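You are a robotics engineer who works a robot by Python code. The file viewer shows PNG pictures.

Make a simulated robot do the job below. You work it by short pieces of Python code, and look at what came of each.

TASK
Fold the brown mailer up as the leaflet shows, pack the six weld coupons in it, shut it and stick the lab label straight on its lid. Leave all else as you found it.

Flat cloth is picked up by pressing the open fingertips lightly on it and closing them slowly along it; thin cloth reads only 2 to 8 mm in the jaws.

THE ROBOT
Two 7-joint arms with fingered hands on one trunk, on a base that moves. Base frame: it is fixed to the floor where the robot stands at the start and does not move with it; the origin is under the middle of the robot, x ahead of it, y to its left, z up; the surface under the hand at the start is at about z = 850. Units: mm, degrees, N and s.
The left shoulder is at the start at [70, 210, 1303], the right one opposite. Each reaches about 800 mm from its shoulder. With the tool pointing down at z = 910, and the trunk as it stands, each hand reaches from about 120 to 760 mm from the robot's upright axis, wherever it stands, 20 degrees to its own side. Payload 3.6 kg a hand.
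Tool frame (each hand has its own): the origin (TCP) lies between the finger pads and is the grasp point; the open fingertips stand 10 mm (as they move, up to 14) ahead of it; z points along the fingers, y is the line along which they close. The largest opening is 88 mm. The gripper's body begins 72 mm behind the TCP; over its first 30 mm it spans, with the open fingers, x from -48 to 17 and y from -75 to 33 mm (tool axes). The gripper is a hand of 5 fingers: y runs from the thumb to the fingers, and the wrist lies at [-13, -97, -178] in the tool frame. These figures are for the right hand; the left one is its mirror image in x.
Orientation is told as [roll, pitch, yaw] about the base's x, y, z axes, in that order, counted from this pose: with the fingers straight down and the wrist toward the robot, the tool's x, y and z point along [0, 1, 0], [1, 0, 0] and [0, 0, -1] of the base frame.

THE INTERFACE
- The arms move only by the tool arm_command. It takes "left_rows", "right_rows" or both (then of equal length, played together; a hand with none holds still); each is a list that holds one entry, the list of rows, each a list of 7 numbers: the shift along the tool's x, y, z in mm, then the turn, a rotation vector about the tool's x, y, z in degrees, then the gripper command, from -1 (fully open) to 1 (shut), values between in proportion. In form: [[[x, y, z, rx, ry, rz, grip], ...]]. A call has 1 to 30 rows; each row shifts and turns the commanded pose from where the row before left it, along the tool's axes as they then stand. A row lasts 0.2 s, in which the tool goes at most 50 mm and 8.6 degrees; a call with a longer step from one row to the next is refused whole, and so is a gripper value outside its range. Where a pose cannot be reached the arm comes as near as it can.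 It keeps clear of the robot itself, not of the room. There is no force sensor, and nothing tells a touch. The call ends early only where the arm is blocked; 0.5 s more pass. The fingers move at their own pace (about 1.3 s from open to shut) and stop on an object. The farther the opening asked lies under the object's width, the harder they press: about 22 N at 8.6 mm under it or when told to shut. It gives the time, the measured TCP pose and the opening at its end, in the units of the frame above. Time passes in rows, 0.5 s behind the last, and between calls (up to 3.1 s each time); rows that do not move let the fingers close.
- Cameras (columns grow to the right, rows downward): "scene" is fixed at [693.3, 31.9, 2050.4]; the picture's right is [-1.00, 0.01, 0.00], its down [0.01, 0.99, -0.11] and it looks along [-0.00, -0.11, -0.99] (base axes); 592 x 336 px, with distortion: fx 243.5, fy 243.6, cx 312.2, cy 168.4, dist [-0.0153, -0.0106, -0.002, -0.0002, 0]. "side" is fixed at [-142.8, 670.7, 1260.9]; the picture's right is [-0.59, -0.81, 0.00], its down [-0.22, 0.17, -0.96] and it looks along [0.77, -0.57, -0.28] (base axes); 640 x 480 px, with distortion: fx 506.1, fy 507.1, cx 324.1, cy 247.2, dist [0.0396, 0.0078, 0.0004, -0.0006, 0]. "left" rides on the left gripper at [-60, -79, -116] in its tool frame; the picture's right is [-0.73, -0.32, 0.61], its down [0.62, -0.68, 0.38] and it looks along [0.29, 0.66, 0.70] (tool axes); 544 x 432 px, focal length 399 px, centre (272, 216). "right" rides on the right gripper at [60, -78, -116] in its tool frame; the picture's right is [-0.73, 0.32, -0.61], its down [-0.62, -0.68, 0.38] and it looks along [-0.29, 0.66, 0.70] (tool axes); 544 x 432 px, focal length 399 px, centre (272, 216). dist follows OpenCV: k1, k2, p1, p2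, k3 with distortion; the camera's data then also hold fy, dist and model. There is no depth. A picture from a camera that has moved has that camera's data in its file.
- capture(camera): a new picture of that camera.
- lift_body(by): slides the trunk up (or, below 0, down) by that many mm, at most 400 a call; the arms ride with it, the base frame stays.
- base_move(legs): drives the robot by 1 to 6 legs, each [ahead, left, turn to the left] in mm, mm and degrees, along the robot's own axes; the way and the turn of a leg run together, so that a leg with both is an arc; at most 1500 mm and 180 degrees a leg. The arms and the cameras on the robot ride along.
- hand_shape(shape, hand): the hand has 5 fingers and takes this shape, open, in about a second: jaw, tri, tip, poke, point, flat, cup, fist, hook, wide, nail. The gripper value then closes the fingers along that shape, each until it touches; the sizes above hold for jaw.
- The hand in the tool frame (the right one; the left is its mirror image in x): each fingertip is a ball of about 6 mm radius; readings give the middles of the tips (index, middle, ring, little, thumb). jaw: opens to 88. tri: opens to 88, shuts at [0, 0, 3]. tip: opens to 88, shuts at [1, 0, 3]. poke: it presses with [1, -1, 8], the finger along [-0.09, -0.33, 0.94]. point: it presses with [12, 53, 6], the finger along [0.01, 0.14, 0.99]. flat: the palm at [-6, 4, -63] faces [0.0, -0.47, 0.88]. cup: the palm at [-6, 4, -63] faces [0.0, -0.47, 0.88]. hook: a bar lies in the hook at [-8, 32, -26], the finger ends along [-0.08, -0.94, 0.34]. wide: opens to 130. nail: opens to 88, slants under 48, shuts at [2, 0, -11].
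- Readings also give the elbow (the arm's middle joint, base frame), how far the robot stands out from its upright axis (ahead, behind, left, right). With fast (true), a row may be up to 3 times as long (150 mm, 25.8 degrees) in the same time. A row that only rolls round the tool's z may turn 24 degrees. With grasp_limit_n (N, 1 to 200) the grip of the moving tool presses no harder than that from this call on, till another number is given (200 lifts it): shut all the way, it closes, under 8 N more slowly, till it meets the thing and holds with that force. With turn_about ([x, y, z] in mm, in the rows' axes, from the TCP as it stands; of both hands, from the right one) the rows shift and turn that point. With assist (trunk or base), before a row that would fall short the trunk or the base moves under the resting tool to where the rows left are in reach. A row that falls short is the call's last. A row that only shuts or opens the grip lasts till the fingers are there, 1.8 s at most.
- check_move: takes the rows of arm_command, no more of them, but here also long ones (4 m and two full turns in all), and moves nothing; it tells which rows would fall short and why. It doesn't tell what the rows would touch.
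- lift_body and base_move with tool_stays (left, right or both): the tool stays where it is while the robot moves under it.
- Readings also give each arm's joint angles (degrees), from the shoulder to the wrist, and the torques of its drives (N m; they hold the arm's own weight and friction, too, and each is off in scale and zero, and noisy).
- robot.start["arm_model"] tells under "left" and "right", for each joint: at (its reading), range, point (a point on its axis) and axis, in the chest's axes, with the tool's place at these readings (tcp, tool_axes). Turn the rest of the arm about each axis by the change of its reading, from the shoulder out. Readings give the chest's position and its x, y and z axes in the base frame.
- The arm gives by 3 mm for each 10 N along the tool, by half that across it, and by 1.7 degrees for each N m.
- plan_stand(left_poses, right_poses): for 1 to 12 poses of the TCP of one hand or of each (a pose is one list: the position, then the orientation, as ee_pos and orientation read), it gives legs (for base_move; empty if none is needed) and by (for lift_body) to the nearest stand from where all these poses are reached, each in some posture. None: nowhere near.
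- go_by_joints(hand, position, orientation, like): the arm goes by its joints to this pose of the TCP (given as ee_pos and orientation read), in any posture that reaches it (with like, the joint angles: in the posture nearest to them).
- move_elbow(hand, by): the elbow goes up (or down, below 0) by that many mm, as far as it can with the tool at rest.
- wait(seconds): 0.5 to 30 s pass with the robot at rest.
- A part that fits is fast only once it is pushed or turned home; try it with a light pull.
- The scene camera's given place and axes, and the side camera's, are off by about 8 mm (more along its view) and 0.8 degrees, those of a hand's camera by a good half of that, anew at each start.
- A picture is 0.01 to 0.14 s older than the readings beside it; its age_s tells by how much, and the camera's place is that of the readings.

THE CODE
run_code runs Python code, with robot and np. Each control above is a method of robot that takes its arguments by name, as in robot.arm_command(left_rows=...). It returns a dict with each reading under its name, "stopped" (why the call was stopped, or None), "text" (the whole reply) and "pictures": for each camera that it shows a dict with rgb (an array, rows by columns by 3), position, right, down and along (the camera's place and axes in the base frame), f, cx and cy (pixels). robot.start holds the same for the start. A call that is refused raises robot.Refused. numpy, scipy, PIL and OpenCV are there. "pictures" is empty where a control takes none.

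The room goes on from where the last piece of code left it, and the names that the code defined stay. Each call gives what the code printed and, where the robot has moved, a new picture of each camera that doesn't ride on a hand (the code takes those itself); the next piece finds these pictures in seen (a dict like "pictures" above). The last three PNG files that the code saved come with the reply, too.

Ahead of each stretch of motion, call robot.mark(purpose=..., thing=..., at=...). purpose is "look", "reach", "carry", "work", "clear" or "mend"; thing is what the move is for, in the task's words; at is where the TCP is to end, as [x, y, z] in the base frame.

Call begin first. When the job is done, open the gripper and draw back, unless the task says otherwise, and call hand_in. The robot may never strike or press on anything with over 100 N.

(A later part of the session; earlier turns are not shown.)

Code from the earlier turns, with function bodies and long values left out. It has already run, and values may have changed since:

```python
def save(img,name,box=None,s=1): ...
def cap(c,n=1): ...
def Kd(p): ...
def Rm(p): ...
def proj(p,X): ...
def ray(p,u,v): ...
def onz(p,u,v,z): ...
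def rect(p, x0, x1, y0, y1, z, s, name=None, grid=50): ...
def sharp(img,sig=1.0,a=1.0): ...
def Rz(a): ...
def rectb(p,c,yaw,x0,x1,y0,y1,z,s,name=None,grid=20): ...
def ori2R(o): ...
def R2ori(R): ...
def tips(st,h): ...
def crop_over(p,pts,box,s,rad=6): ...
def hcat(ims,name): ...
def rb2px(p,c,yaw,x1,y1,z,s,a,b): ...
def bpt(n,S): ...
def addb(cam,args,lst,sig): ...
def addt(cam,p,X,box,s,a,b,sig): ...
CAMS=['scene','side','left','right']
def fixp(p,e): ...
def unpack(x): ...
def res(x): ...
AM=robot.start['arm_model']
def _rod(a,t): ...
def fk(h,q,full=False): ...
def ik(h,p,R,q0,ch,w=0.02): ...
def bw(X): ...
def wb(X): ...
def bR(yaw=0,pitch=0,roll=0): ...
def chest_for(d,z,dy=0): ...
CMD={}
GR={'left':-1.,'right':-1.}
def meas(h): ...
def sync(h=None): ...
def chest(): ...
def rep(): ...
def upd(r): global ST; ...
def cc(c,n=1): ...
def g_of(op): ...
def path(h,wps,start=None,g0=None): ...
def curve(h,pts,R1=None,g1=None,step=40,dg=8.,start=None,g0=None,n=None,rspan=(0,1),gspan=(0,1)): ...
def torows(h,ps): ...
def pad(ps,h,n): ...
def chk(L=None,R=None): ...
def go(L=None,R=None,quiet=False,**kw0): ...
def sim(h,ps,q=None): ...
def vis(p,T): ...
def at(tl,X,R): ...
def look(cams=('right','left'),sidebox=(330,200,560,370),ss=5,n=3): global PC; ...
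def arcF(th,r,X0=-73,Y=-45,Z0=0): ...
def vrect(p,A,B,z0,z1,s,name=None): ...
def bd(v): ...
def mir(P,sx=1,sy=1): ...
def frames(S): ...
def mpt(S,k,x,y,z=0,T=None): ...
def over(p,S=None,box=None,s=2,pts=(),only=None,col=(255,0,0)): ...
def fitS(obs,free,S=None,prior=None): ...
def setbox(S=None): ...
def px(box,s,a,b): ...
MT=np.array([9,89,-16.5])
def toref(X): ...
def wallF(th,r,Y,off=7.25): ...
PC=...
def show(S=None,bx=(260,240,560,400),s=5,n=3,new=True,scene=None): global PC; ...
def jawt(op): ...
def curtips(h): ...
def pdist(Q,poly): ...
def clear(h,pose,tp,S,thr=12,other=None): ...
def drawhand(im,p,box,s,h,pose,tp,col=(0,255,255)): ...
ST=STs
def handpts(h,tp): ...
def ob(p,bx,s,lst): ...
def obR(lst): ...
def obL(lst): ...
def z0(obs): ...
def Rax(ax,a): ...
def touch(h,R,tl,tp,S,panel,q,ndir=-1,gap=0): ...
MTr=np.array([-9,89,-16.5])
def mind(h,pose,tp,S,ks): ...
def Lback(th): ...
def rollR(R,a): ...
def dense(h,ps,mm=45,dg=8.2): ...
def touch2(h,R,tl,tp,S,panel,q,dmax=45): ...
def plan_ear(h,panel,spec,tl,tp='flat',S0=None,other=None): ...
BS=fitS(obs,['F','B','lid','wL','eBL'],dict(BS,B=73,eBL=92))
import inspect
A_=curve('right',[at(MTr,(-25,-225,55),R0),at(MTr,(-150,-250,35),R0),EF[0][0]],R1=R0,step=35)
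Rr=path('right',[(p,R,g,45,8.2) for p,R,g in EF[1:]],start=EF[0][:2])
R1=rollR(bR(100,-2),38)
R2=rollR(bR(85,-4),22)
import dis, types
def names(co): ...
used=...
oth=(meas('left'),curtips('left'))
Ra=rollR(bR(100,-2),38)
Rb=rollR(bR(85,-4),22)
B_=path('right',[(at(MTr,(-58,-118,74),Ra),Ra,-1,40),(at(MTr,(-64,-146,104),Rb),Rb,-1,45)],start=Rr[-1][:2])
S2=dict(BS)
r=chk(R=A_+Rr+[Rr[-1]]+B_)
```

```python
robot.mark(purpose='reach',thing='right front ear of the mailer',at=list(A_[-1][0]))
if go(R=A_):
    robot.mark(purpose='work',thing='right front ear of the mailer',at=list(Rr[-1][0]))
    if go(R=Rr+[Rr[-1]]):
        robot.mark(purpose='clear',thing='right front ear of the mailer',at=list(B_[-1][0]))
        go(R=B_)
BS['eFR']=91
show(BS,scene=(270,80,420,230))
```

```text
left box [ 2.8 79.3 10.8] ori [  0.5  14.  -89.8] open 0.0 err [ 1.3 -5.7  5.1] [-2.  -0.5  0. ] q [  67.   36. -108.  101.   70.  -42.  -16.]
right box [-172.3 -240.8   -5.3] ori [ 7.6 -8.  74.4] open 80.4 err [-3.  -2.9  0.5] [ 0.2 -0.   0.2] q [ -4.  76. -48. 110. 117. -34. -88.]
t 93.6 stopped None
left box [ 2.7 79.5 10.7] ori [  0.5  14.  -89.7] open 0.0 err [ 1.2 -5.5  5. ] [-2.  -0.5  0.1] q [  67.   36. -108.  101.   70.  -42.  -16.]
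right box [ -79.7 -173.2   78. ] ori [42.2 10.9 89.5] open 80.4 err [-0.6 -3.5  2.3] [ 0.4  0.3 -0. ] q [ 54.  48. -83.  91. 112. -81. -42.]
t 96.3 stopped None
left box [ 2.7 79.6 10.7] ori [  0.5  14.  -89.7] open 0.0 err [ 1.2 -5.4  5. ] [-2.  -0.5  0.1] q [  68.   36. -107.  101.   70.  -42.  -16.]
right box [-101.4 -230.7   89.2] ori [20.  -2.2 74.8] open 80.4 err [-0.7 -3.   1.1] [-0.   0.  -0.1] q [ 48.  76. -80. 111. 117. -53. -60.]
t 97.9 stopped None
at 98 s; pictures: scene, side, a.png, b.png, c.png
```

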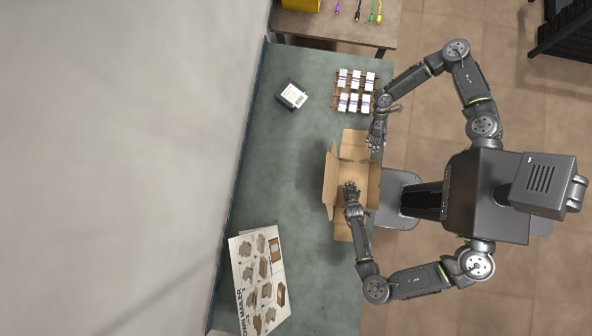

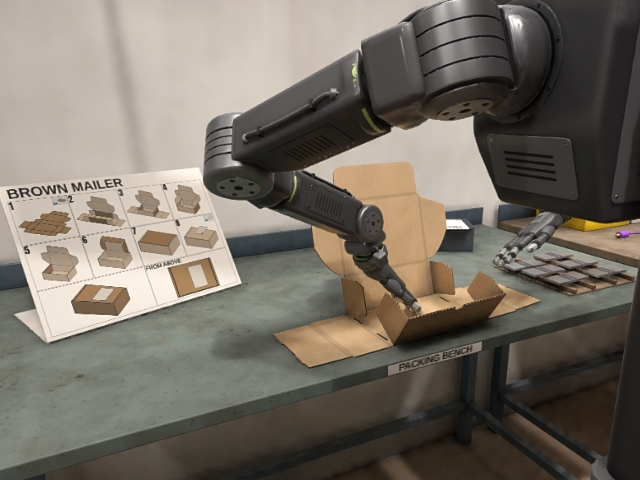

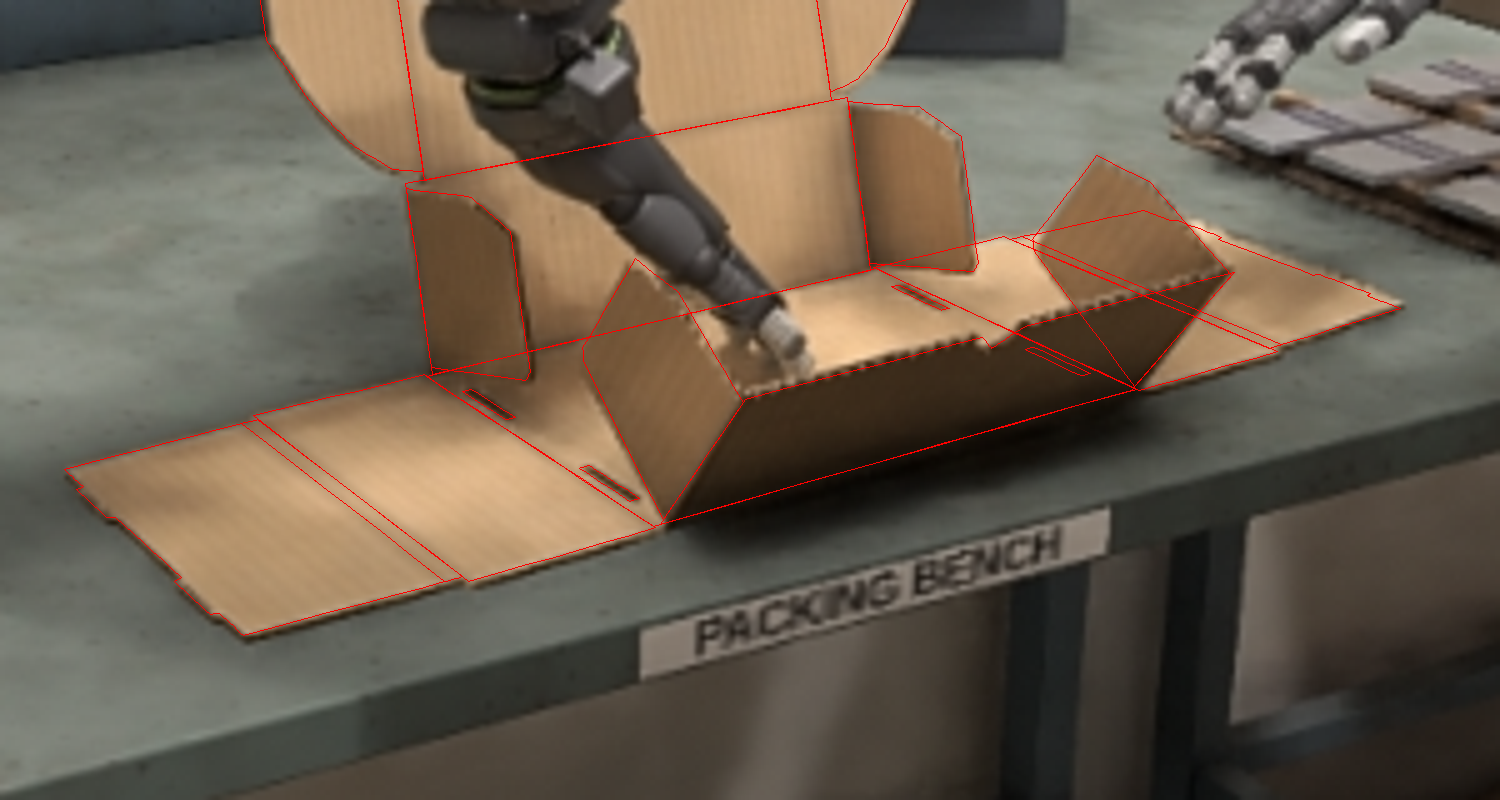

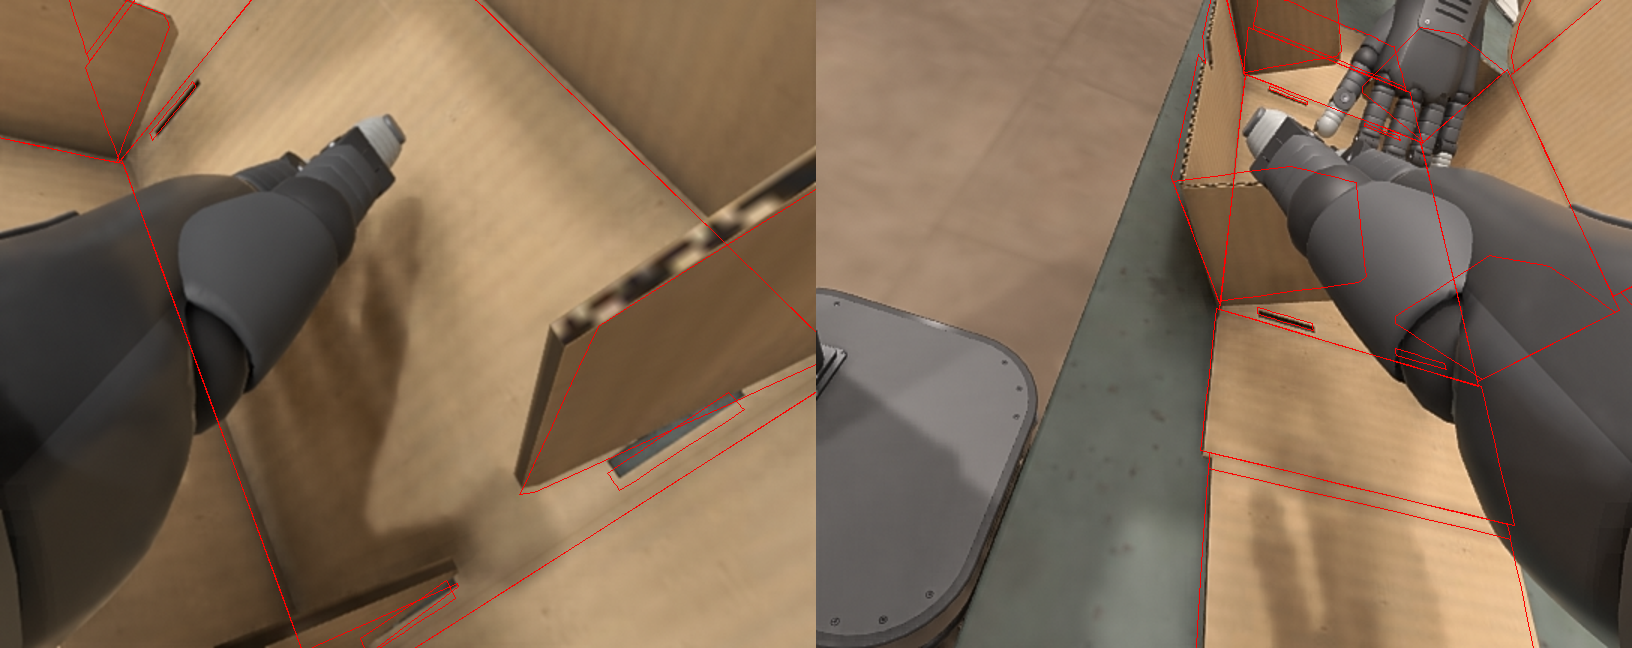

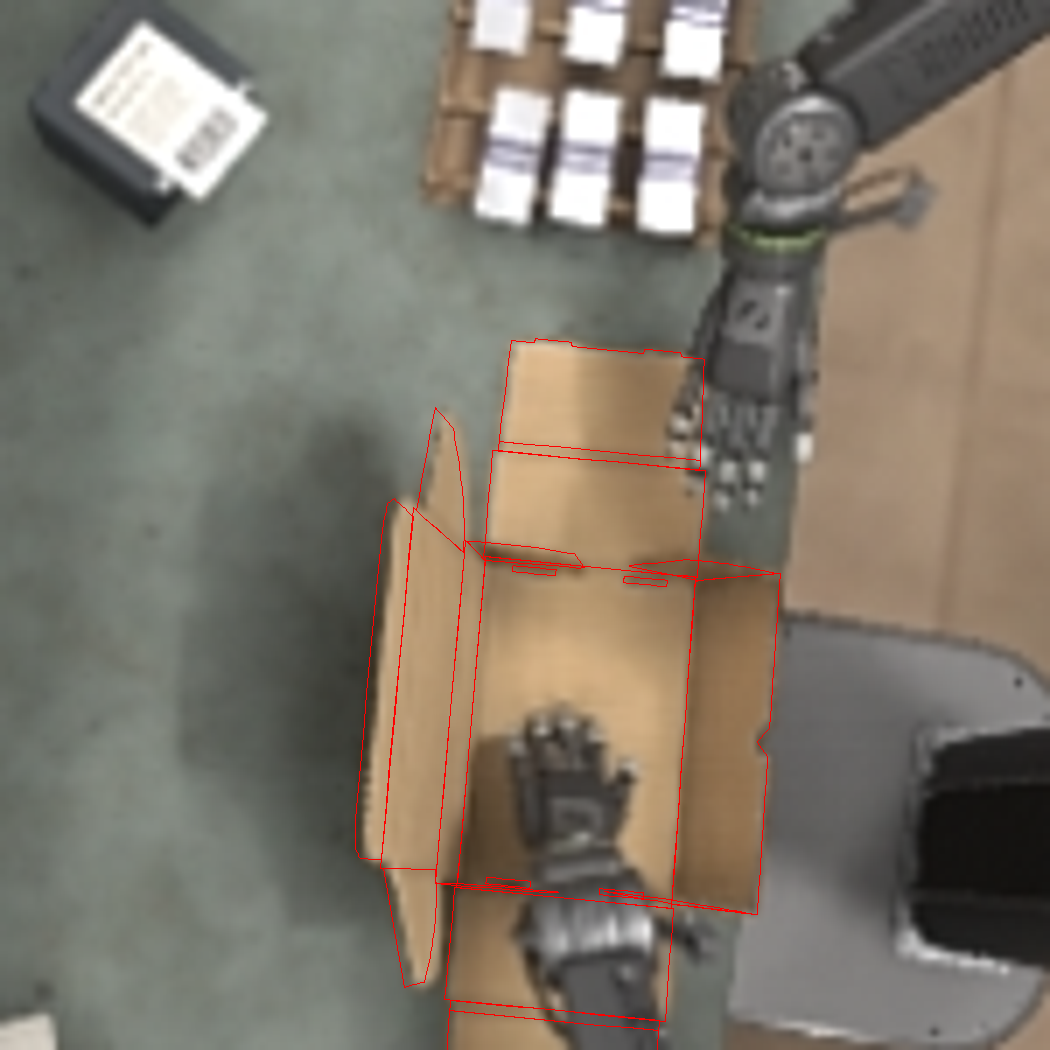

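```python
PR1=PC.copy()
print(AM['right']['rg'])
def wpt(th,r,Y): 
    t=np.radians(th); return np.array([-75.5-r*np.cos(t),Y,1.25+r*np.sin(t)])
cp,cR=chest()
for dx,dz in [(0,0),(0,80),(-80,0),(-80,60),(-140,0)]:
    ch=(cp+Rz(-10.4)@np.array([dx,0,dz]),cR); print('base',dx,dz)
    for lab,X,ya,pi in [('above',(-100,-30,115),0,-18),('pinch',wpt(70,55,-30),0,-18),('lift',wpt(70,55,-30)+[20,0,45],0,-8),('up',wpt(90,55,-30),0,-3),('up-10',wpt(90,55,-30),0,-10)]:
        q,e,mg=ik('right',bw(X),bR(ya,pi),np.array([20,40,-40,120,40,-30,0.]),ch,.02); print('  ',lab,q.round(),round(e,1),round(mg))
```

```text
[[ -66.  170.]
 [ -23.  147.]
 [-147.  147.]
 [   2.  144.]
 [-164.  164.]
 [ -81.   81.]
 [-172.  172.]]
base 0 0
   above [-33.   5. -40. 140. -44. -61.  30.] 0.1 4
   pinch [-29.  11. -40. 128. -46. -55.  43.] 0.0 16
   lift [-27.  -5. -33. 135. -32. -70.  16.] 0.1 9
   up [-25.  -4. -31. 129. -29. -70.  19.] 0.1 11
   up-10 [-26.   3. -35. 129. -34. -63.  28.] 0.1 15
base 0 80
   above [-29.  13. -41. 125. -48. -53.  48.] 0.0 19
   pinch [-24.  15. -43. 112. -53. -48.  62.] 0.0 32
   lift [-24.   5. -35. 122. -32. -60.  33.] 0.0 21
   up [-21.   6. -35. 115. -29. -60.  35.] 0.0 21
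   up-10 [-22.  10. -37. 114. -37. -54.  45.] 0.0 27
base -80 0
   above [-18.  -0. -33. 131. -32. -65.  23.] 0.1 13
   pinch [-16.   6. -35. 121. -34. -57.  36.] 0.0 23
   lift [-10.  -7. -27. 125. -24. -74.  15.] 0.1 7
   up [ -9.  -5. -27. 118. -21. -74.  18.] 0.1 7
   up-10 [-11.   1. -30. 119. -25. -66.  26.] 0.1 15
base -80 60
   above [-17.   6. -35. 122. -34. -57.  35.] 0.0 22
   pinch [-15.   9. -37. 109. -39. -49.  48.] 0.0 32
   lift [-10.   2. -31. 116. -23. -66.  27.] 0.1 15
   up [ -7.   4. -32. 108. -20. -65.  31.] 0.1 16
   up-10 [ -9.   7. -34. 109. -26. -58.  37.] 0.0 23
base -140 0
   above [ -6.  -0. -30. 123. -25. -67.  23.] 0.1 14
   pinch [ -5.   6. -33. 113. -27. -58.  35.] 0.0 23
   lift [  2.  -5. -25. 115. -19. -75.  18.] 0.1 6
   up [  4.  -2. -27. 108. -15. -75.  22.] 0.1 6
   up-10 [  1.   2. -30. 109. -19. -67.  28.] 0.1 14
at 98 s; pictures: none, as the robot has not moved
```

```python
oth=(meas('left'),curtips('left'))
YR=-42
def gop(g): return (1-g)*44
def planR():
    Ra=bR(0,-14)
    A=curve('right',[bw((-105,-200,140)),bw((-104,YR-20,150)),bw((-102,YR,92))],R1=Ra,g1=g_of(62),step=40,g0=-1,rspan=(0,.9))
    B=path('right',[(bw((-99,YR,56)),bR(0,-12),g_of(56),-2),(bw((-86,YR,35)),bR(0,-6),g_of(34),-2),(bw((-75.5,YR,28)),bR(0,0),g_of(14),-2),(None,None,1,-1)],start=A[-1][:2],g0=A[-1][2])
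    return A,B
A_,B_=planR()
q=np.array(ST['right_joint angles'])
for p,R,g in A_+B_:
    q,e,mg=ik('right',p,R,q,chest(),.1)
    print(wb(p).round(),q.round(),round(e,1),clear('right',(p,R),jawt(gop(g)),BS,12,oth))
up=path('right',[(bw((-68,YR,75)),bR(0,0),1,-3)],start=B_[-1][:2],g0=1)
r=chk(R=A_+B_+up)
```

```text
[-102. -217.  102.] [ 47.  79. -81. 117. 113. -45. -51.] 0.1 
[-103. -202.  113.] [ 47.  81. -81. 124. 104. -37. -38.] 0.2 
[-103. -186.  120.] [ 46.  83. -81. 130.  89. -31. -19.] 0.4 
[-103. -169.  126.] [ 43.  83. -80. 136.  65. -29.   7.] 0.6 
[-104. -152.  129.] [ 37.  81. -76. 141.  41. -33.  33.] 0.5 
[-104. -134.  131.] [ 32.  76. -73. 144.  25. -40.  49.] 7.2 
[-104. -116.  131.] [ 28.  70. -71. 144.  14. -48.  59.] 20.1 
[-104.  -99.  129.] [ 23.  61. -71. 144.   2. -61.  65.] 27.2 
[-103.  -81.  125.] [ 17.  50. -72. 144. -12. -77.  68.] 23.7 
[-103.  -65.  118.] [ -6.  34. -55. 144. -26. -81.  53.] 8.8 
[-103.  -51.  107.] [-15.  24. -51. 141. -36. -79.  48.] 0.2 
[-102.  -42.   92.] [-19.  20. -48. 138. -38. -74.  46.] 0.1 
[-101.  -42.   74.] [-22.  18. -45. 135. -37. -70.  44.] 0.1 F:thumb2 9
[-99. -42.  56.] [-23.  17. -43. 132. -37. -67.  44.] 0.1 
[-92. -42.  46.] [-22.  14. -41. 130. -33. -68.  40.] 0.1 F:thumb1 5,thumb2 9,thumb0 11
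[-86. -42.  35.] [-21.  12. -38. 128. -29. -68.  37.] 0.1 F:thumb1 -6,thumb0 -3,thumb2 4
[-81. -42.  32.] [-20.   9. -36. 126. -26. -71.  33.] 0.1 F:thumb1 -10,thumb0 -5,thumb2 -2
[-76. -42.  28.] [-19.   6. -33. 125. -23. -73.  28.] 0.1 F:thumb1 -9,thumb2 -9,thumb0 2
[-76. -42.  28.] [-20.   4. -32. 125. -23. -72.  26.] 0.1 F:thumb1 -3,thumb2 -3,thumb0 7
22 rows: right hand would fall short: row 6, 7, 8, 9, 10, 11 (row 6: joint 4 at its end (1 is at the shoulder); short by 9.0 mm and 4.0 degrees; another posture of the arm reaches the last pose; with assist the robot looks for a place from which the rows are in reach)
right fingertips at the last pose, as now bent (base frame): [[510.0, -69.0, 949.0], [514.0, -88.0, 942.0], [507.0, -107.0, 948.0], [487.0, -123.0, 959.0], [479.0, -41.0, 968.0]]
at 98 s; pictures: scene, side
```

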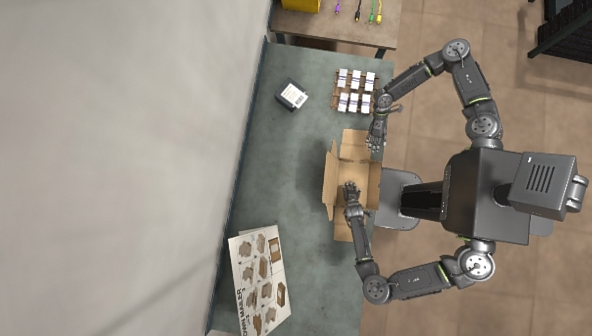

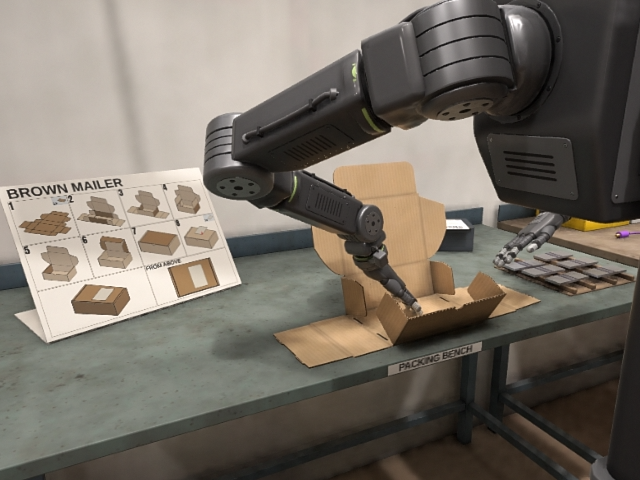

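```python
cp,cR=chest()
FT=np.array([9,50,3.])
keysL=[('start',at(MT,(-42,292,10),bR(-90,-24)),bR(-90,-24)),('under',at(MT,(-42,250,10),bR(-90,-24)),bR(-90,-24)),('45',at(MT,(-30,216,90),bR(-90,-30)),bR(-90,-30)),
 ('90',at(MT,(-15,126,140),bR(-90,-42)),bR(-90,-42)),('j0',at(FT,(-5,125,144),bR(-90,-45)),bR(-90,-45)),('j45',at(FT,(-5,79,132),bR(-90,-45)),bR(-90,-45)),('j90',bw((-12,90,73)),bR(-90,-27)),('j180',bw((-12,114,30)),bR(-90,0))]
for dx,dy,dz in [(0,0,0),(0,0,40),(0,0,80)]:
    ch=(cp+Rz(-10.4)@np.array([dx,dy,dz]),cR); print('base',dx,dy,dz)
    q=np.array(ST['left_joint angles'])
    for lab,p,R in keysL:
        for w in(.3,.1,.02): q,e,mg=ik('left',p,R,q,ch,w)
        print('  ',lab,q.round(),round(e,1),round(mg))
    q=np.array(ST['right_joint angles']); o=[]
    for p,R,g in A_+B_+up:
        q,e,mg=ik('right',p,R,q,ch,.1); o.append((round(e),round(mg)))
    print(o)
```

```text
base 0 0 0
   start [  12.   59.  -48.   60.  140.  -74. -130.] 0.1 7
   under [   7.   57.  -42.   69.  134.  -68. -123.] 0.1 13
   45 [   2.   61.  -33.   84.  136.  -67. -113.] 0.1 14
   90 [   3.   50.  -29.   91.  134.  -64. -105.] 0.0 17
   j0 [  4.  49. -26.  96. 133. -64. -99.] 0.0 17
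   j45 [  6.  43. -29.  97. 127. -60. -96.] 0.0 21
   j90 [ 16.  46. -43. 104. 104. -49. -74.] 0.0 32
   j180 [ 33.  48. -64. 107.  75. -52. -43.] 0.0 29
[(0, 27), (0, 20), (0, 14), (1, 8), (1, 3), (7, 0), (20, 0), (27, 0), (24, 0), (9, 0), (0, 2), (0, 6), (0, 9), (0, 12), (0, 13), (0, 13), (0, 10), (0, 8), (0, 9), (0, 7), (0, 5), (0, 3)]
base 0 0 40
   start [  17.   51.  -53.   45.  140.  -78. -136.] 0.2 3
   under [  12.   51.  -47.   56.  135.  -71. -130.] 0.1 10
   45 [   6.   56.  -38.   75.  136.  -68. -119.] 0.1 13
   90 [   6.   47.  -34.   82.  134.  -66. -112.] 0.1 15
   j0 [   6.   47.  -30.   88.  134.  -65. -105.] 0.1 16
   j45 [   7.   40.  -32.   89.  128.  -62. -103.] 0.0 19
   j90 [ 14.  42. -44.  96. 106. -49. -82.] 0.0 32
   j180 [ 28.  44. -62. 100.  74. -50. -49.] 0.0 31
[(0, 32), (0, 25), (0, 19), (1, 13), (1, 8), (0, 4), (0, 2), (0, 1), (0, 2), (0, 4), (0, 4), (0, 8), (0, 12), (0, 15), (0, 15), (0, 15), (0, 13), (0, 11), (0, 12), (0, 10), (0, 8), (0, 6)]
base 0 0 80
   start [  28.   42.  -81.   23.  161.  -81. -148.] 5.2 0
   under [  19.   42.  -54.   37.  138.  -76. -139.] 0.2 5
   45 [  11.   51.  -44.   64.  137.  -71. -125.] 0.1 10
   90 [   9.   43.  -38.   71.  136.  -69. -119.] 0.1 12
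   j0 [   8.   43.  -35.   79.  135.  -67. -112.] 0.1 14
   j45 [   9.   37.  -35.   79.  130.  -64. -110.] 0.0 17
   j90 [ 14.  38. -45.  88. 108. -50. -90.] 0.0 31
   j180 [ 25.  40. -61.  92.  74. -48. -56.] 0.0 33
[(0, 39), (0, 31), (1, 25), (1, 19), (1, 15), (0, 11), (0, 9), (0, 8), (0, 9), (0, 12), (0, 14), (0, 16), (0, 19), (0, 21), (0, 21), (0, 20), (0, 19), (0, 17), (0, 17), (0, 15), (0, 13), (0, 10)]
at 98 s; pictures: none, as the robot has not moved
```

```python
def planR(c1,c2,rs):
    Ra=bR(0,-16)
    A=curve('right',[bw(c1),bw(c2),bw((-101,YR,86))],R1=Ra,g1=g_of(62),step=40,g0=-1,rspan=rs)
    B=path('right',[(bw((-99,YR,56)),bR(0,-13),g_of(56),-2),(bw((-86,YR,35)),bR(0,-7),g_of(34),-2),(bw((-75.5,YR,28)),bR(0,-2),g_of(14),-2),(None,None,1,-1)],start=A[-1][:2],g0=A[-1][2])
    return A,B
for c1,c2,rs in [((-10,-200,110),(-40,YR-10,125),(0,1)),((20,-190,105),(-50,YR-10,130),(0,1))]:
    A_,B_=planR(c1,c2,rs)
    q=np.array(ST['right_joint angles'])
    for p,R,g in A_:
        q,e,mg=ik('right',p,R,q,chest(),.1)
        print(wb(p).round(),q.round(),round(e,1),clear('right',(p,R),jawt(gop(g)),BS,16,oth))
    up=path('right',[(bw((-68,YR,75)),bR(0,-3),1,-3)],start=B_[-1][:2],g0=1)
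    r=chk(R=A_+B_+up)
```

```text
[ -81. -219.   93.] [ 48.  75. -80. 112. 114. -47. -52.] 0.1 
[ -65. -205.   98.] [ 48.  75. -80. 115. 107. -40. -41.] 0.1 
[ -53. -187.  103.] [ 49.  75. -81. 119.  95. -34. -25.] 0.3 
[ -46. -167.  106.] [ 46.  73. -79. 124.  74. -31.  -2.] 0.4 
[ -43. -145.  109.] [ 39.  71. -73. 129.  51. -34.  23.] 0.4 
[ -44. -123.  110.] [ 32.  66. -68. 134.  31. -42.  41.] 0.3 
[ -49. -102.  110.] [ 26.  60. -65. 137.  16. -53.  52.] 0.2 eFR:thumb2 11
[-57. -82. 108.] [ 21.  53. -66. 140.   3. -64.  59.] 0.2 
[-68. -63. 104.] [ 15.  46. -67. 140. -10. -74.  63.] 0.2 
[-83. -49.  96.] [  5.  37. -65. 139. -24. -80.  62.] 0.3 F:thumb2 13
[-101.  -42.   86.] [ -8.  29. -60. 137. -39. -80.  60.] 0.2 F:thumb2 12
21 rows: every row is in reach
right fingertips at the last pose, as now bent (base frame): [[509.0, -69.0, 953.0], [513.0, -88.0, 946.0], [506.0, -107.0, 952.0], [485.0, -122.0, 962.0], [477.0, -41.0, 970.0]]
[ -80. -219.   91.] [ 48.  75. -80. 112. 114. -47. -52.] 0.1 
[ -61. -207.   95.] [ 48.  74. -80. 114. 108. -40. -42.] 0.1 
[ -46. -190.  100.] [ 49.  74. -81. 118.  96. -34. -27.] 0.2 
[ -37. -169.  104.] [ 47.  72. -79. 122.  77. -31.  -4.] 0.4 
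[ -34. -147.  108.] [ 40.  70. -73. 127.  53. -34.  21.] 0.4 
[ -36. -124.  110.] [ 33.  66. -68. 132.  33. -42.  39.] 0.3 
[ -43. -103.  111.] [ 27.  60. -65. 136.  17. -52.  52.] 0.2 eFR:thumb2 10
[-54. -82. 109.] [ 22.  53. -65. 139.   4. -64.  59.] 0.2 
[-67. -64. 106.] [ 16.  46. -66. 140.  -9. -74.  63.] 0.2 
[-83. -50.  98.] [  5.  37. -65. 139. -23. -81.  62.] 0.3 F:thumb2 15
[-101.  -42.   86.] [ -8.  29. -60. 137. -39. -80.  60.] 0.2 F:thumb2 12
21 rows: every row is in reach
right fingertips at the last pose, as now bent (base frame): [[509.0, -69.0, 953.0], [513.0, -88.0, 946.0], [506.0, -107.0, 952.0], [485.0, -122.0, 962.0], [477.0, -41.0, 970.0]]
at 98 s; pictures: scene, side
```

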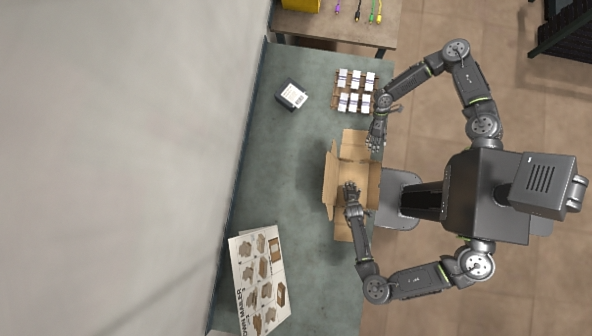

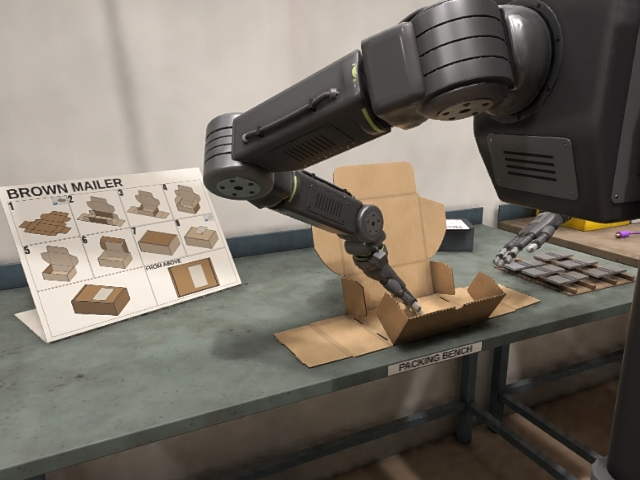

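```python
A_,B_=planR((0,-198,112),(-45,YR-10,132),(0,1))
r=chk(R=A_+B_)
if 'every row' in r['text']:
    robot.mark(purpose='reach',thing='front wall of the mailer',at=list(B_[-1][0]))
    upd(robot.hand_shape(shape='jaw',hand='right')); GR['right']=-1
    if go(R=A_+B_[:2],grasp_limit_n=200):
        PA={c:cc(c,2) for c in CAMS}
        hcat([over(PA['left'],BS,s=1.5),over(PA['right'],BS,s=1.5)],'b.png'); over(PA['side'],BS,box=(260,200,560,400),s=5).save('a.png')
        print(wb(tips(ST,'right')).round())
```

```text
18 rows: every row is in reach
right fingertips at the last pose, as now bent (base frame): [[502.0, -68.0, 904.0], [506.0, -87.0, 897.0], [499.0, -106.0, 903.0], [479.0, -121.0, 913.0], [471.0, -40.0, 922.0]]
left box [ 3.  81.  10.9] ori [  0.5  14.  -89.7] open 0.0 err [ 1.5 -4.   5.2] [-2.  -0.5  0.1] q [  68.   36. -107.  101.   70.  -42.  -16.]
right box [-99.9 -44.2  58. ] ori [  0.5 -12.9   0.2] open 59.2 err [-0.9 -2.2  2. ] [0.5 0.1 0.3] q [-14.  26. -52. 133. -36. -73.  55.]
t 102.2 stopped None
[[ -66.  -39.   62.]
 [ -66.  -53.   62.]
 [ -65.  -67.   65.]
 [ -67.  -80.   76.]
 [-134.  -44.   48.]]
at 102 s; pictures: scene, side, b.png, a.png
```

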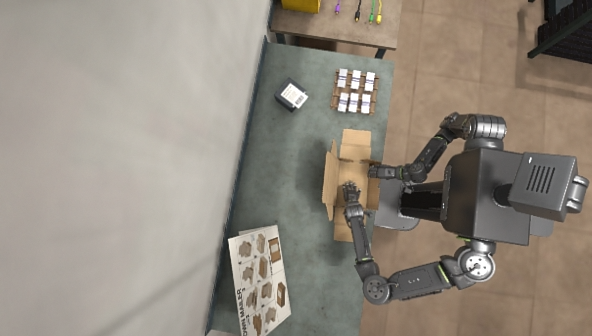

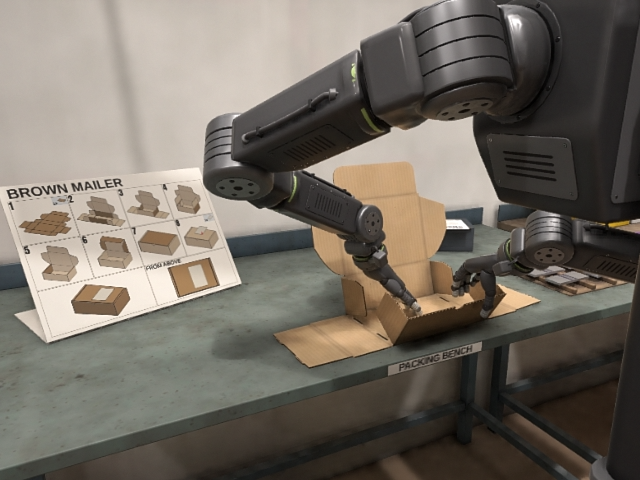

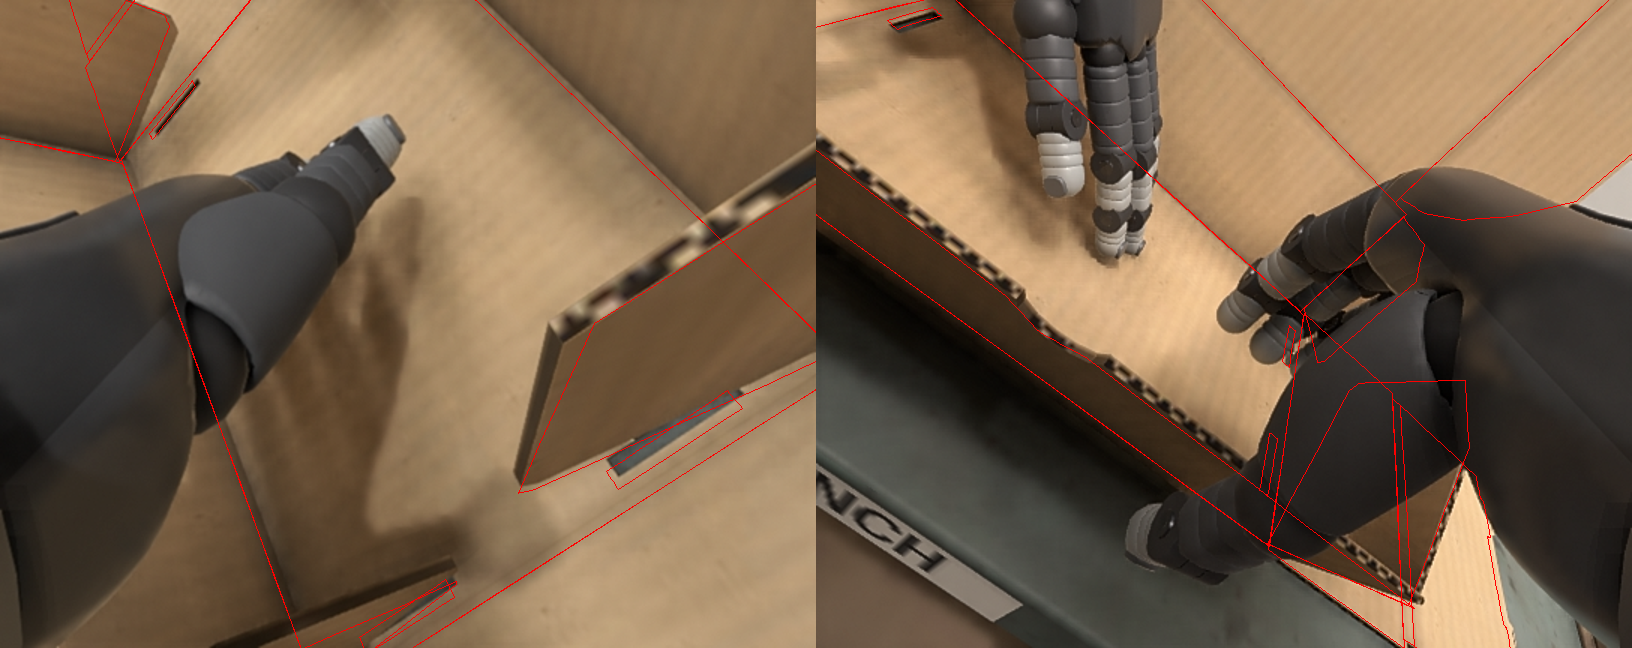

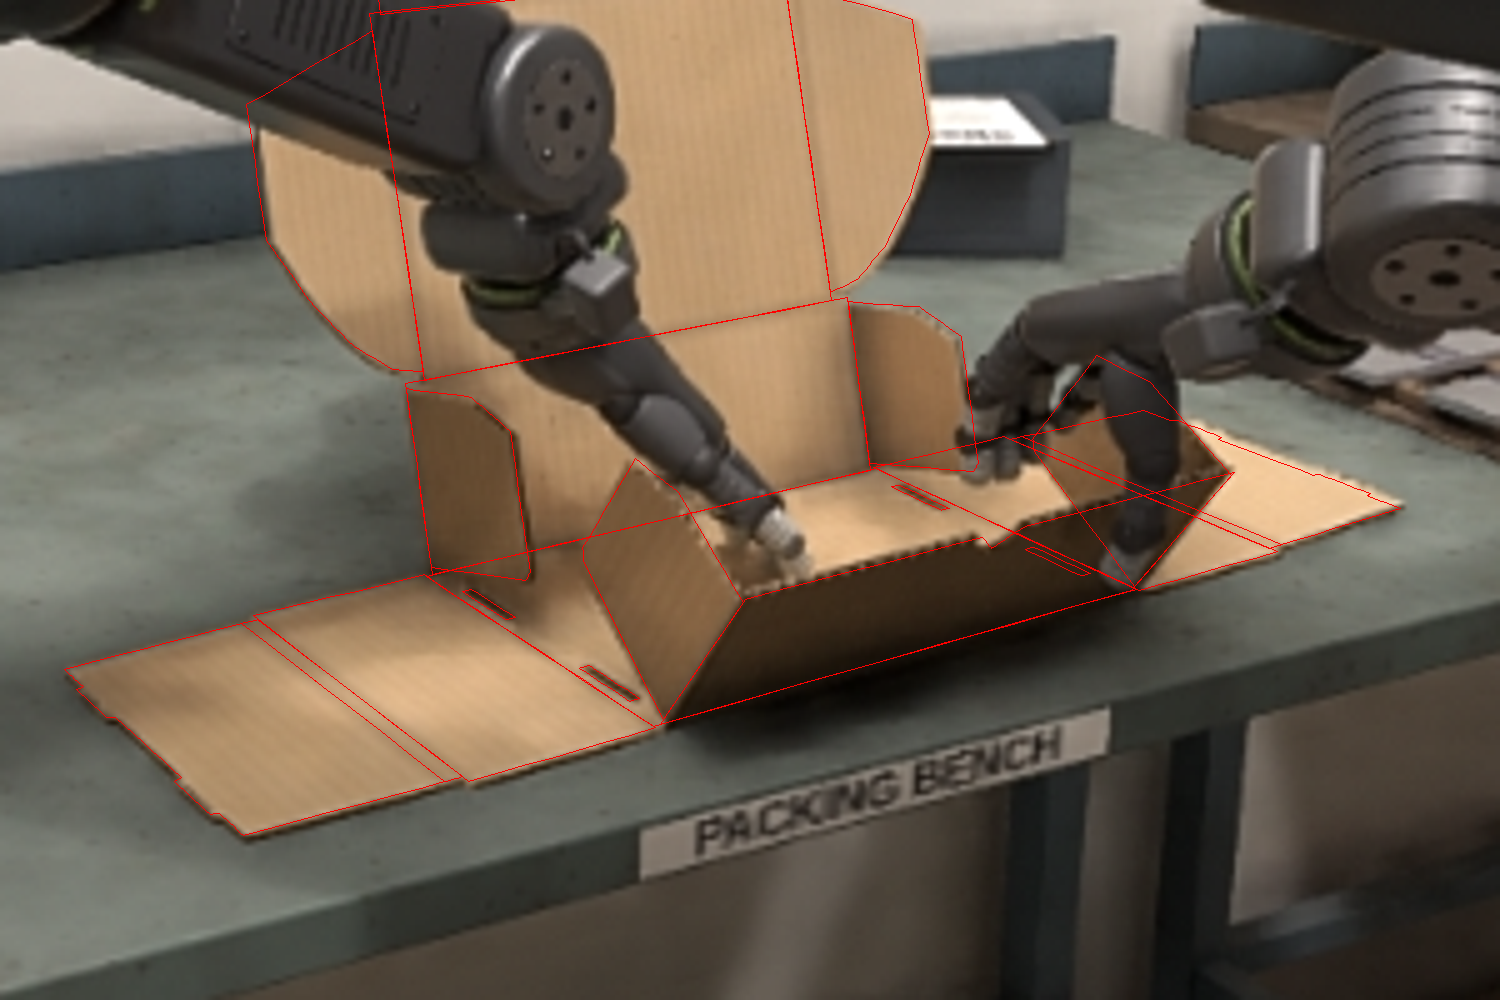

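```python
robot.mark(purpose='work',thing='front wall of the mailer',at=list(B_[-1][0]))
go(R=B_[2:])
print(ST['right_fingertips']); print(wb(tips(ST,'right')).round())
BS['F']=88
show(BS,bx=(260,200,560,400))
```

```text
left box [ 2.7 81.1 11.1] ori [  0.6  14.  -89.5] open 0.0 err [ 1.2 -3.9  5.4] [-2.  -0.6  0.3] q [  67.   36. -107.  101.   70.  -42.  -16.]
right box [-75.6 -43.9  32.1] ori [ 0.5 -1.9  0.2] open 9.7 err [-0.1 -1.9  4.1] [0.5 0.1 0.2] q [-12.  18. -43. 126. -21. -76.  43.]
t 104.6 stopped None
[[6.6, 6.1, 1.1], [-9.6, 7.5, 1.9], [-22.8, 7.4, 1.6], [-35.6, 8.3, -9.5], [0.9, -4.5, -0.8]]
[[-69. -37.  31.]
 [-68. -54.  30.]
 [-68. -67.  31.]
 [-67. -80.  42.]
 [-80. -43.  33.]]
at 105 s; pictures: scene, side, a.png, b.png
```

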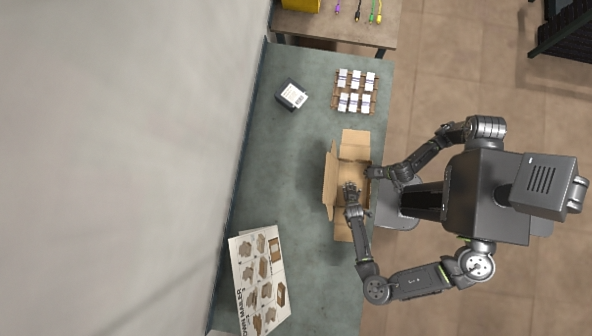

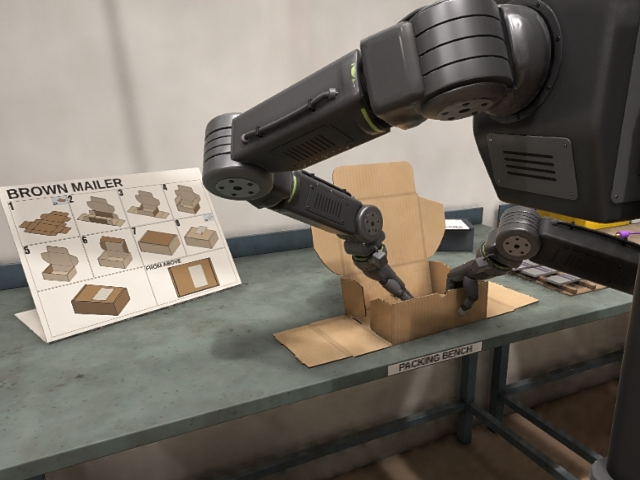

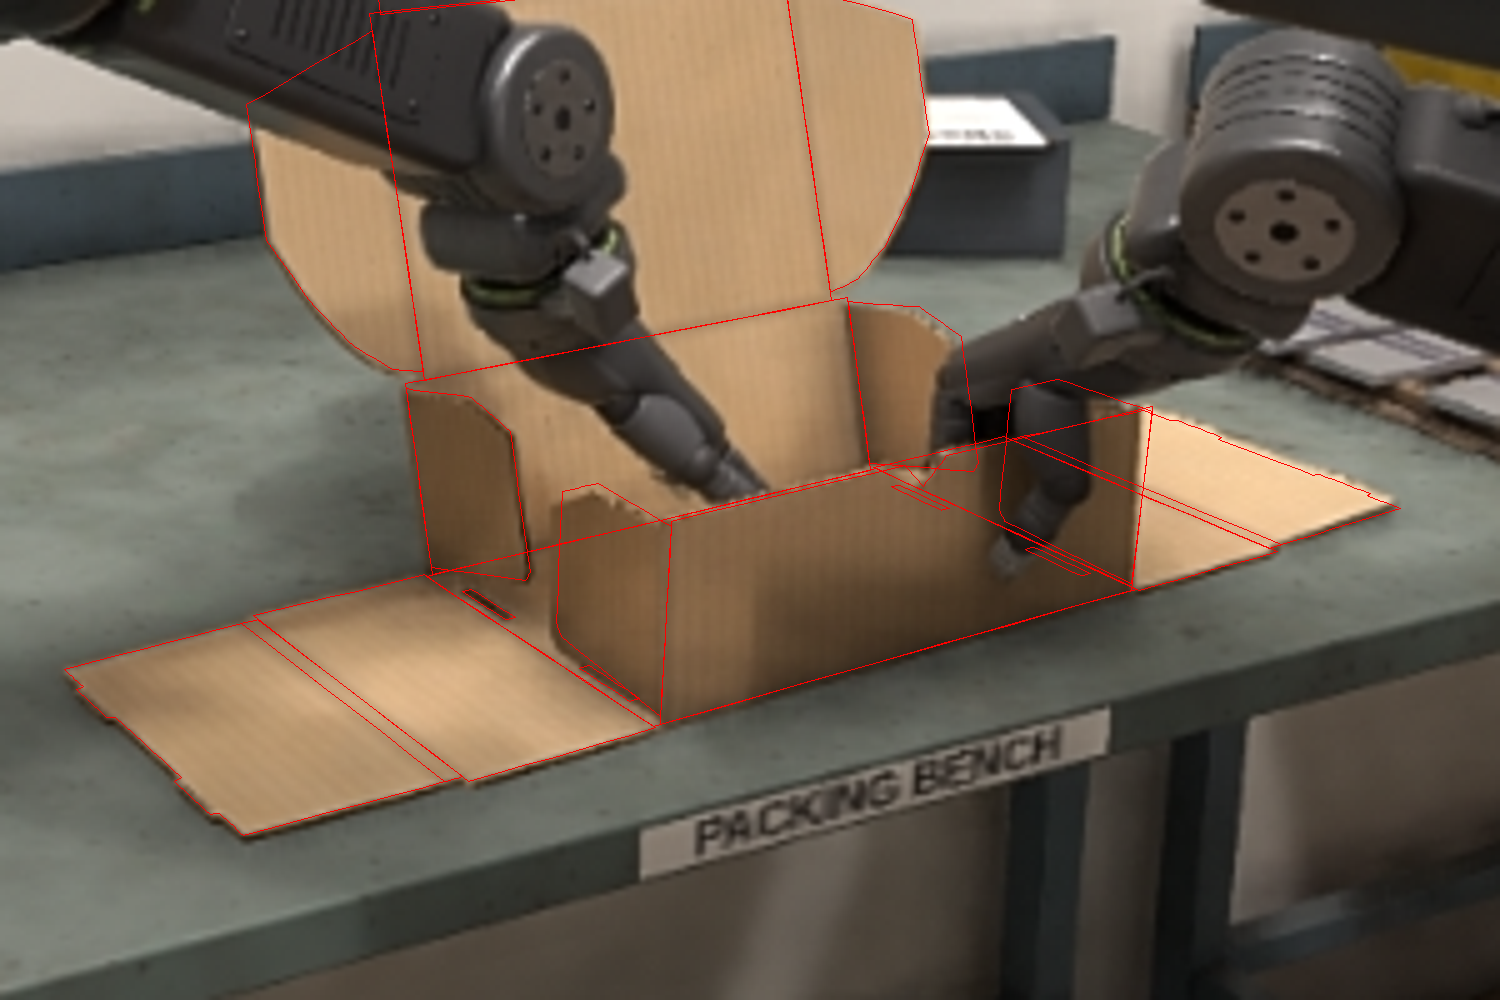

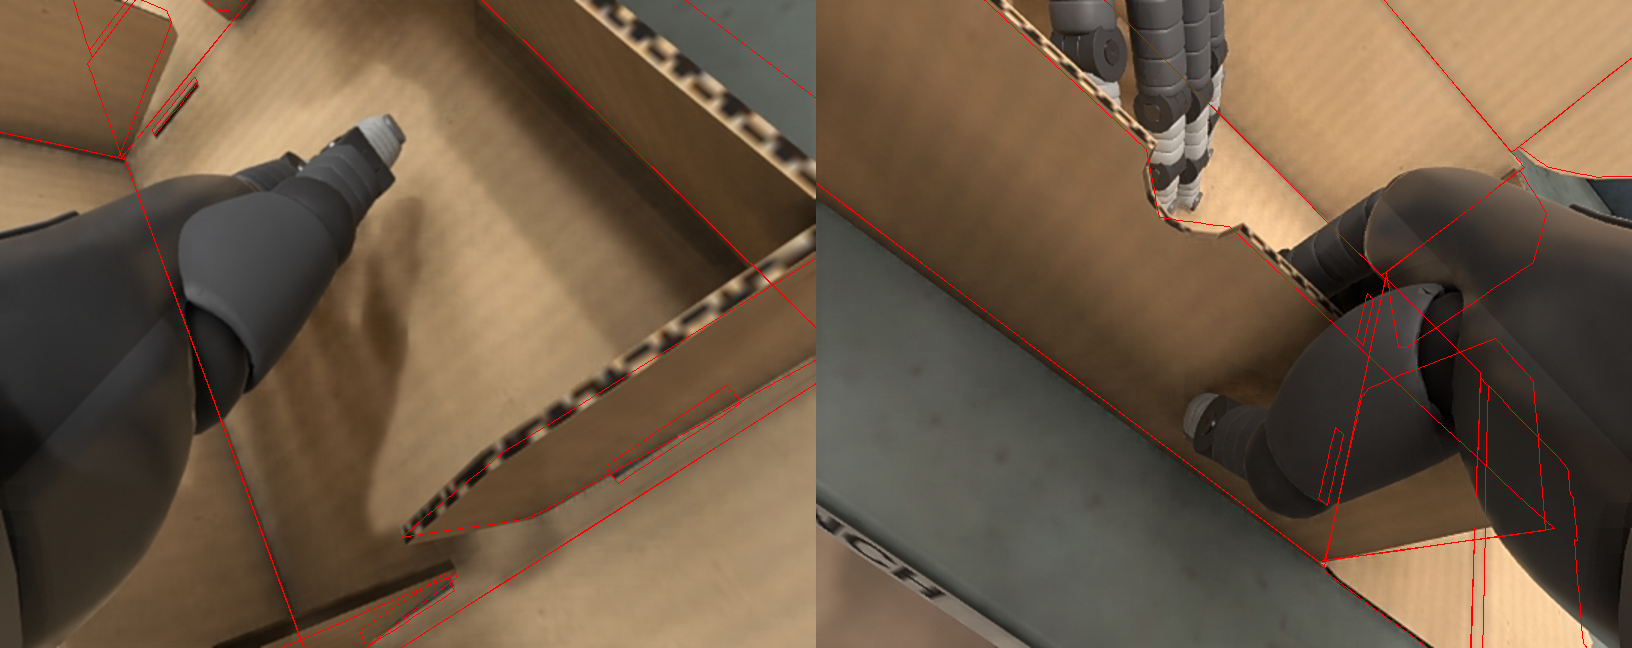

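```python
BS['F']=90.5
def tilt(S,al,Fw=None):
    S=dict(S); a=np.radians(al); S['ry']=al
    d=Rz(S['yaw'])@np.array([75.5*(1-np.cos(a)),0,0]); S['x']+=d[0]; S['y']+=d[1]; S['z']=75.5*np.sin(a)
    if Fw is not None: S['F']=Fw-al
    return S
ST18=tilt(BS,18,86); print(wb(mpt(ST18,'base',-75.5,0)),wb(mpt(ST18,'base',75.5,0)))
RLs=rollR(bR(-86,-23),0)
L1=curve('left',[at(MT,(5,0,120),bR(-90,8)),at(MT,(-10,120,150),bR(-90,0)),at(MT,(-42,330,130),RLs),at(MT,(-42,300,14),RLs)],R1=RLs,step=38,rspan=(0.1,.95))
pinch=CMD['right']
R1_=pad([],'right',len(L1)-4)+path('right',[(bw((-69,YR,77)),bR(0,-6),1,-4)])
q=np.array(ST['left_joint angles'])
for i,(p,R,g) in enumerate(L1):
    q,e,mg=ik('left',p,R,q,chest(),.1)
    print(wb(p+R@MT).round(),q.round(),round(e,1),clear('left',(p,R),'flat',BS if i<len(L1)-4 else ST18,16,(R1_[i][:2],'shut')))
for ro in (0,10,-10):
    Rx=rollR(bR(-86,-23),ro); print(ro,clear('left',(at(MT,(-42,252,11),Rx),Rx),'flat',ST18,12))
r=chk(L=L1,R=R1_)
```

```text
[-68.1   0.   47.9] [75.5  0.   1.2]
[ 8.  2. 31.] [  70.   38. -106.  105.   72.  -48.  -15.] 0.0 
[ 5. 21. 65.] [  72.   45. -104.  111.   75.  -47.  -18.] 0.0 
[ 0. 50. 90.] [  72.   54. -102.  116.   80.  -45.  -25.] 0.1 
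[ -5.  84. 105.] [  71.   62. -100.  118.   87.  -43.  -35.] 0.1 
[-10. 119. 113.] [ 68.  70. -98. 118.  96. -41. -49.] 0.2 
[-16. 155. 116.] [ 63.  76. -96. 115. 108. -40. -65.] 0.2 
[-22. 190. 113.] [ 59.  80. -94. 111. 122. -40. -82.] 0.2 
[-27. 224. 106.] [ 53.  82. -92. 105. 135. -43. -99.] 0.2 
[-33. 256.  93.] [  47.   82.  -90.   97.  147.  -47. -114.] 0.2 
[-37. 283.  74.] [  40.   79.  -87.   86.  156.  -54. -126.] 0.2 
[-41. 300.  47.] [  31.   73.  -81.   74.  161.  -61. -133.] 0.2 iL:middle2 13
[-42. 300.  14.] [  25.   66.  -75.   64.  160.  -65. -137.] 0.2 table:little2 8,ring2 9,middle2 9
0 iL:ring1 2,ring2 4,ring0 7 | table:little2 5,ring2 6,middle2 6
10 iL:ring1 -0,ring2 2,little2 4 | table:index2 3,thumb1 3,thumb2 3
-10 iL:ring1 4,ring2 7,ring0 9 | table:little2 -1,ring2 3,little1 4
12 rows: every row is in reach
left fingertips at the last pose, as now bent (base frame): [[477.0, 279.0, 865.0], [497.0, 269.0, 864.0], [514.0, 276.0, 865.0], [534.0, 296.0, 869.0], [455.0, 318.0, 870.0]]
right fingertips at the last pose, as now bent (base frame): [[435.0, -64.0, 929.0], [434.0, -79.0, 928.0], [432.0, -93.0, 929.0], [431.0, -106.0, 940.0], [424.0, -68.0, 930.0]]
at 105 s; pictures: scene, side
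```

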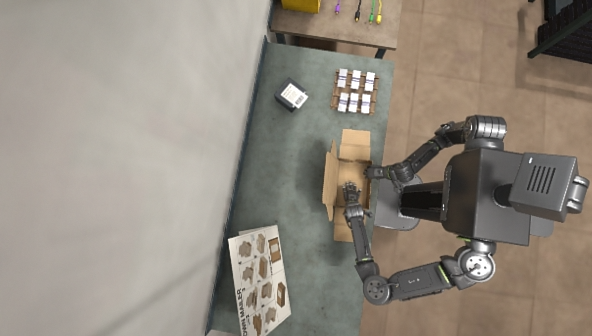

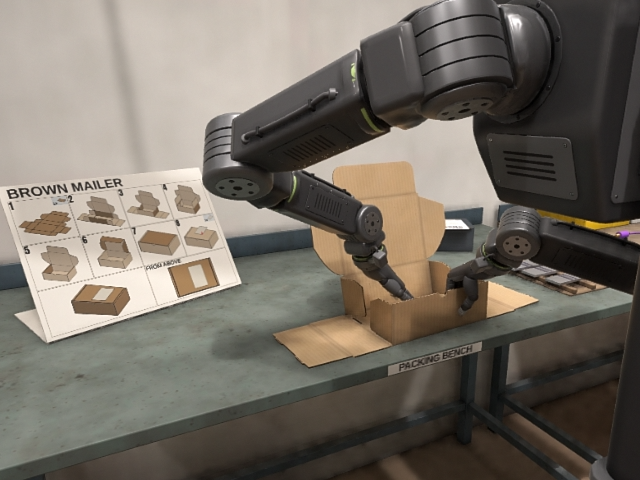

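```python
L1=curve('left',[at(MT,(5,0,120),bR(-90,8)),at(MT,(-10,120,150),bR(-90,0)),at(MT,(-50,335,135),RLs),at(MT,(-50,302,12),RLs)],R1=RLs,step=38,rspan=(0.1,.95))
R1_=pad([],'right',len(L1)-4)+path('right',[(bw((-68,YR,80)),bR(0,-6),1,-4)])
r=chk(L=L1,R=R1_)
if 'every row' in r['text']:
    robot.mark(purpose='reach',thing='left side panel of the mailer',at=list(L1[-1][0]))
    go(L=L1,R=R1_)
    ST19=tilt(BS,19,86)
    print(wb(tips(ST,'left')).round())
    show(ST19,bx=(220,160,560,420),s=4)
```

```text
12 rows: every row is in reach
left fingertips at the last pose, as now bent (base frame): [[470.0, 282.0, 863.0], [489.0, 272.0, 862.0], [507.0, 279.0, 863.0], [526.0, 298.0, 867.0], [447.0, 321.0, 868.0]]
right fingertips at the last pose, as now bent (base frame): [[436.0, -64.0, 932.0], [435.0, -79.0, 931.0], [433.0, -93.0, 932.0], [432.0, -106.0, 943.0], [425.0, -68.0, 933.0]]
left box [-65.5 377.7 -40.1] ori [  0.1 -23.1 -85.9] open 0.0 err [-1.2  1.  -2.1] [-0.1 -0.1  0.1] q [  28.   68.  -82.   66.  165.  -64. -141.]
right box [-68.5 -44.5  81.3] ori [ 0.3 -5.9  0.3] open 6.5 err [-0.5 -2.5  1.3] [0.3 0.1 0.3] q [-16.  12. -38. 134. -24. -79.  32.]
t 108.7 stopped None
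[[-71. 311.  11.]
 [-51. 303.   9.]
 [-33. 312.  11.]
 [-17. 333.  15.]
 [-97. 346.  16.]]
at 109 s; pictures: scene, side, a.png, b.png
```

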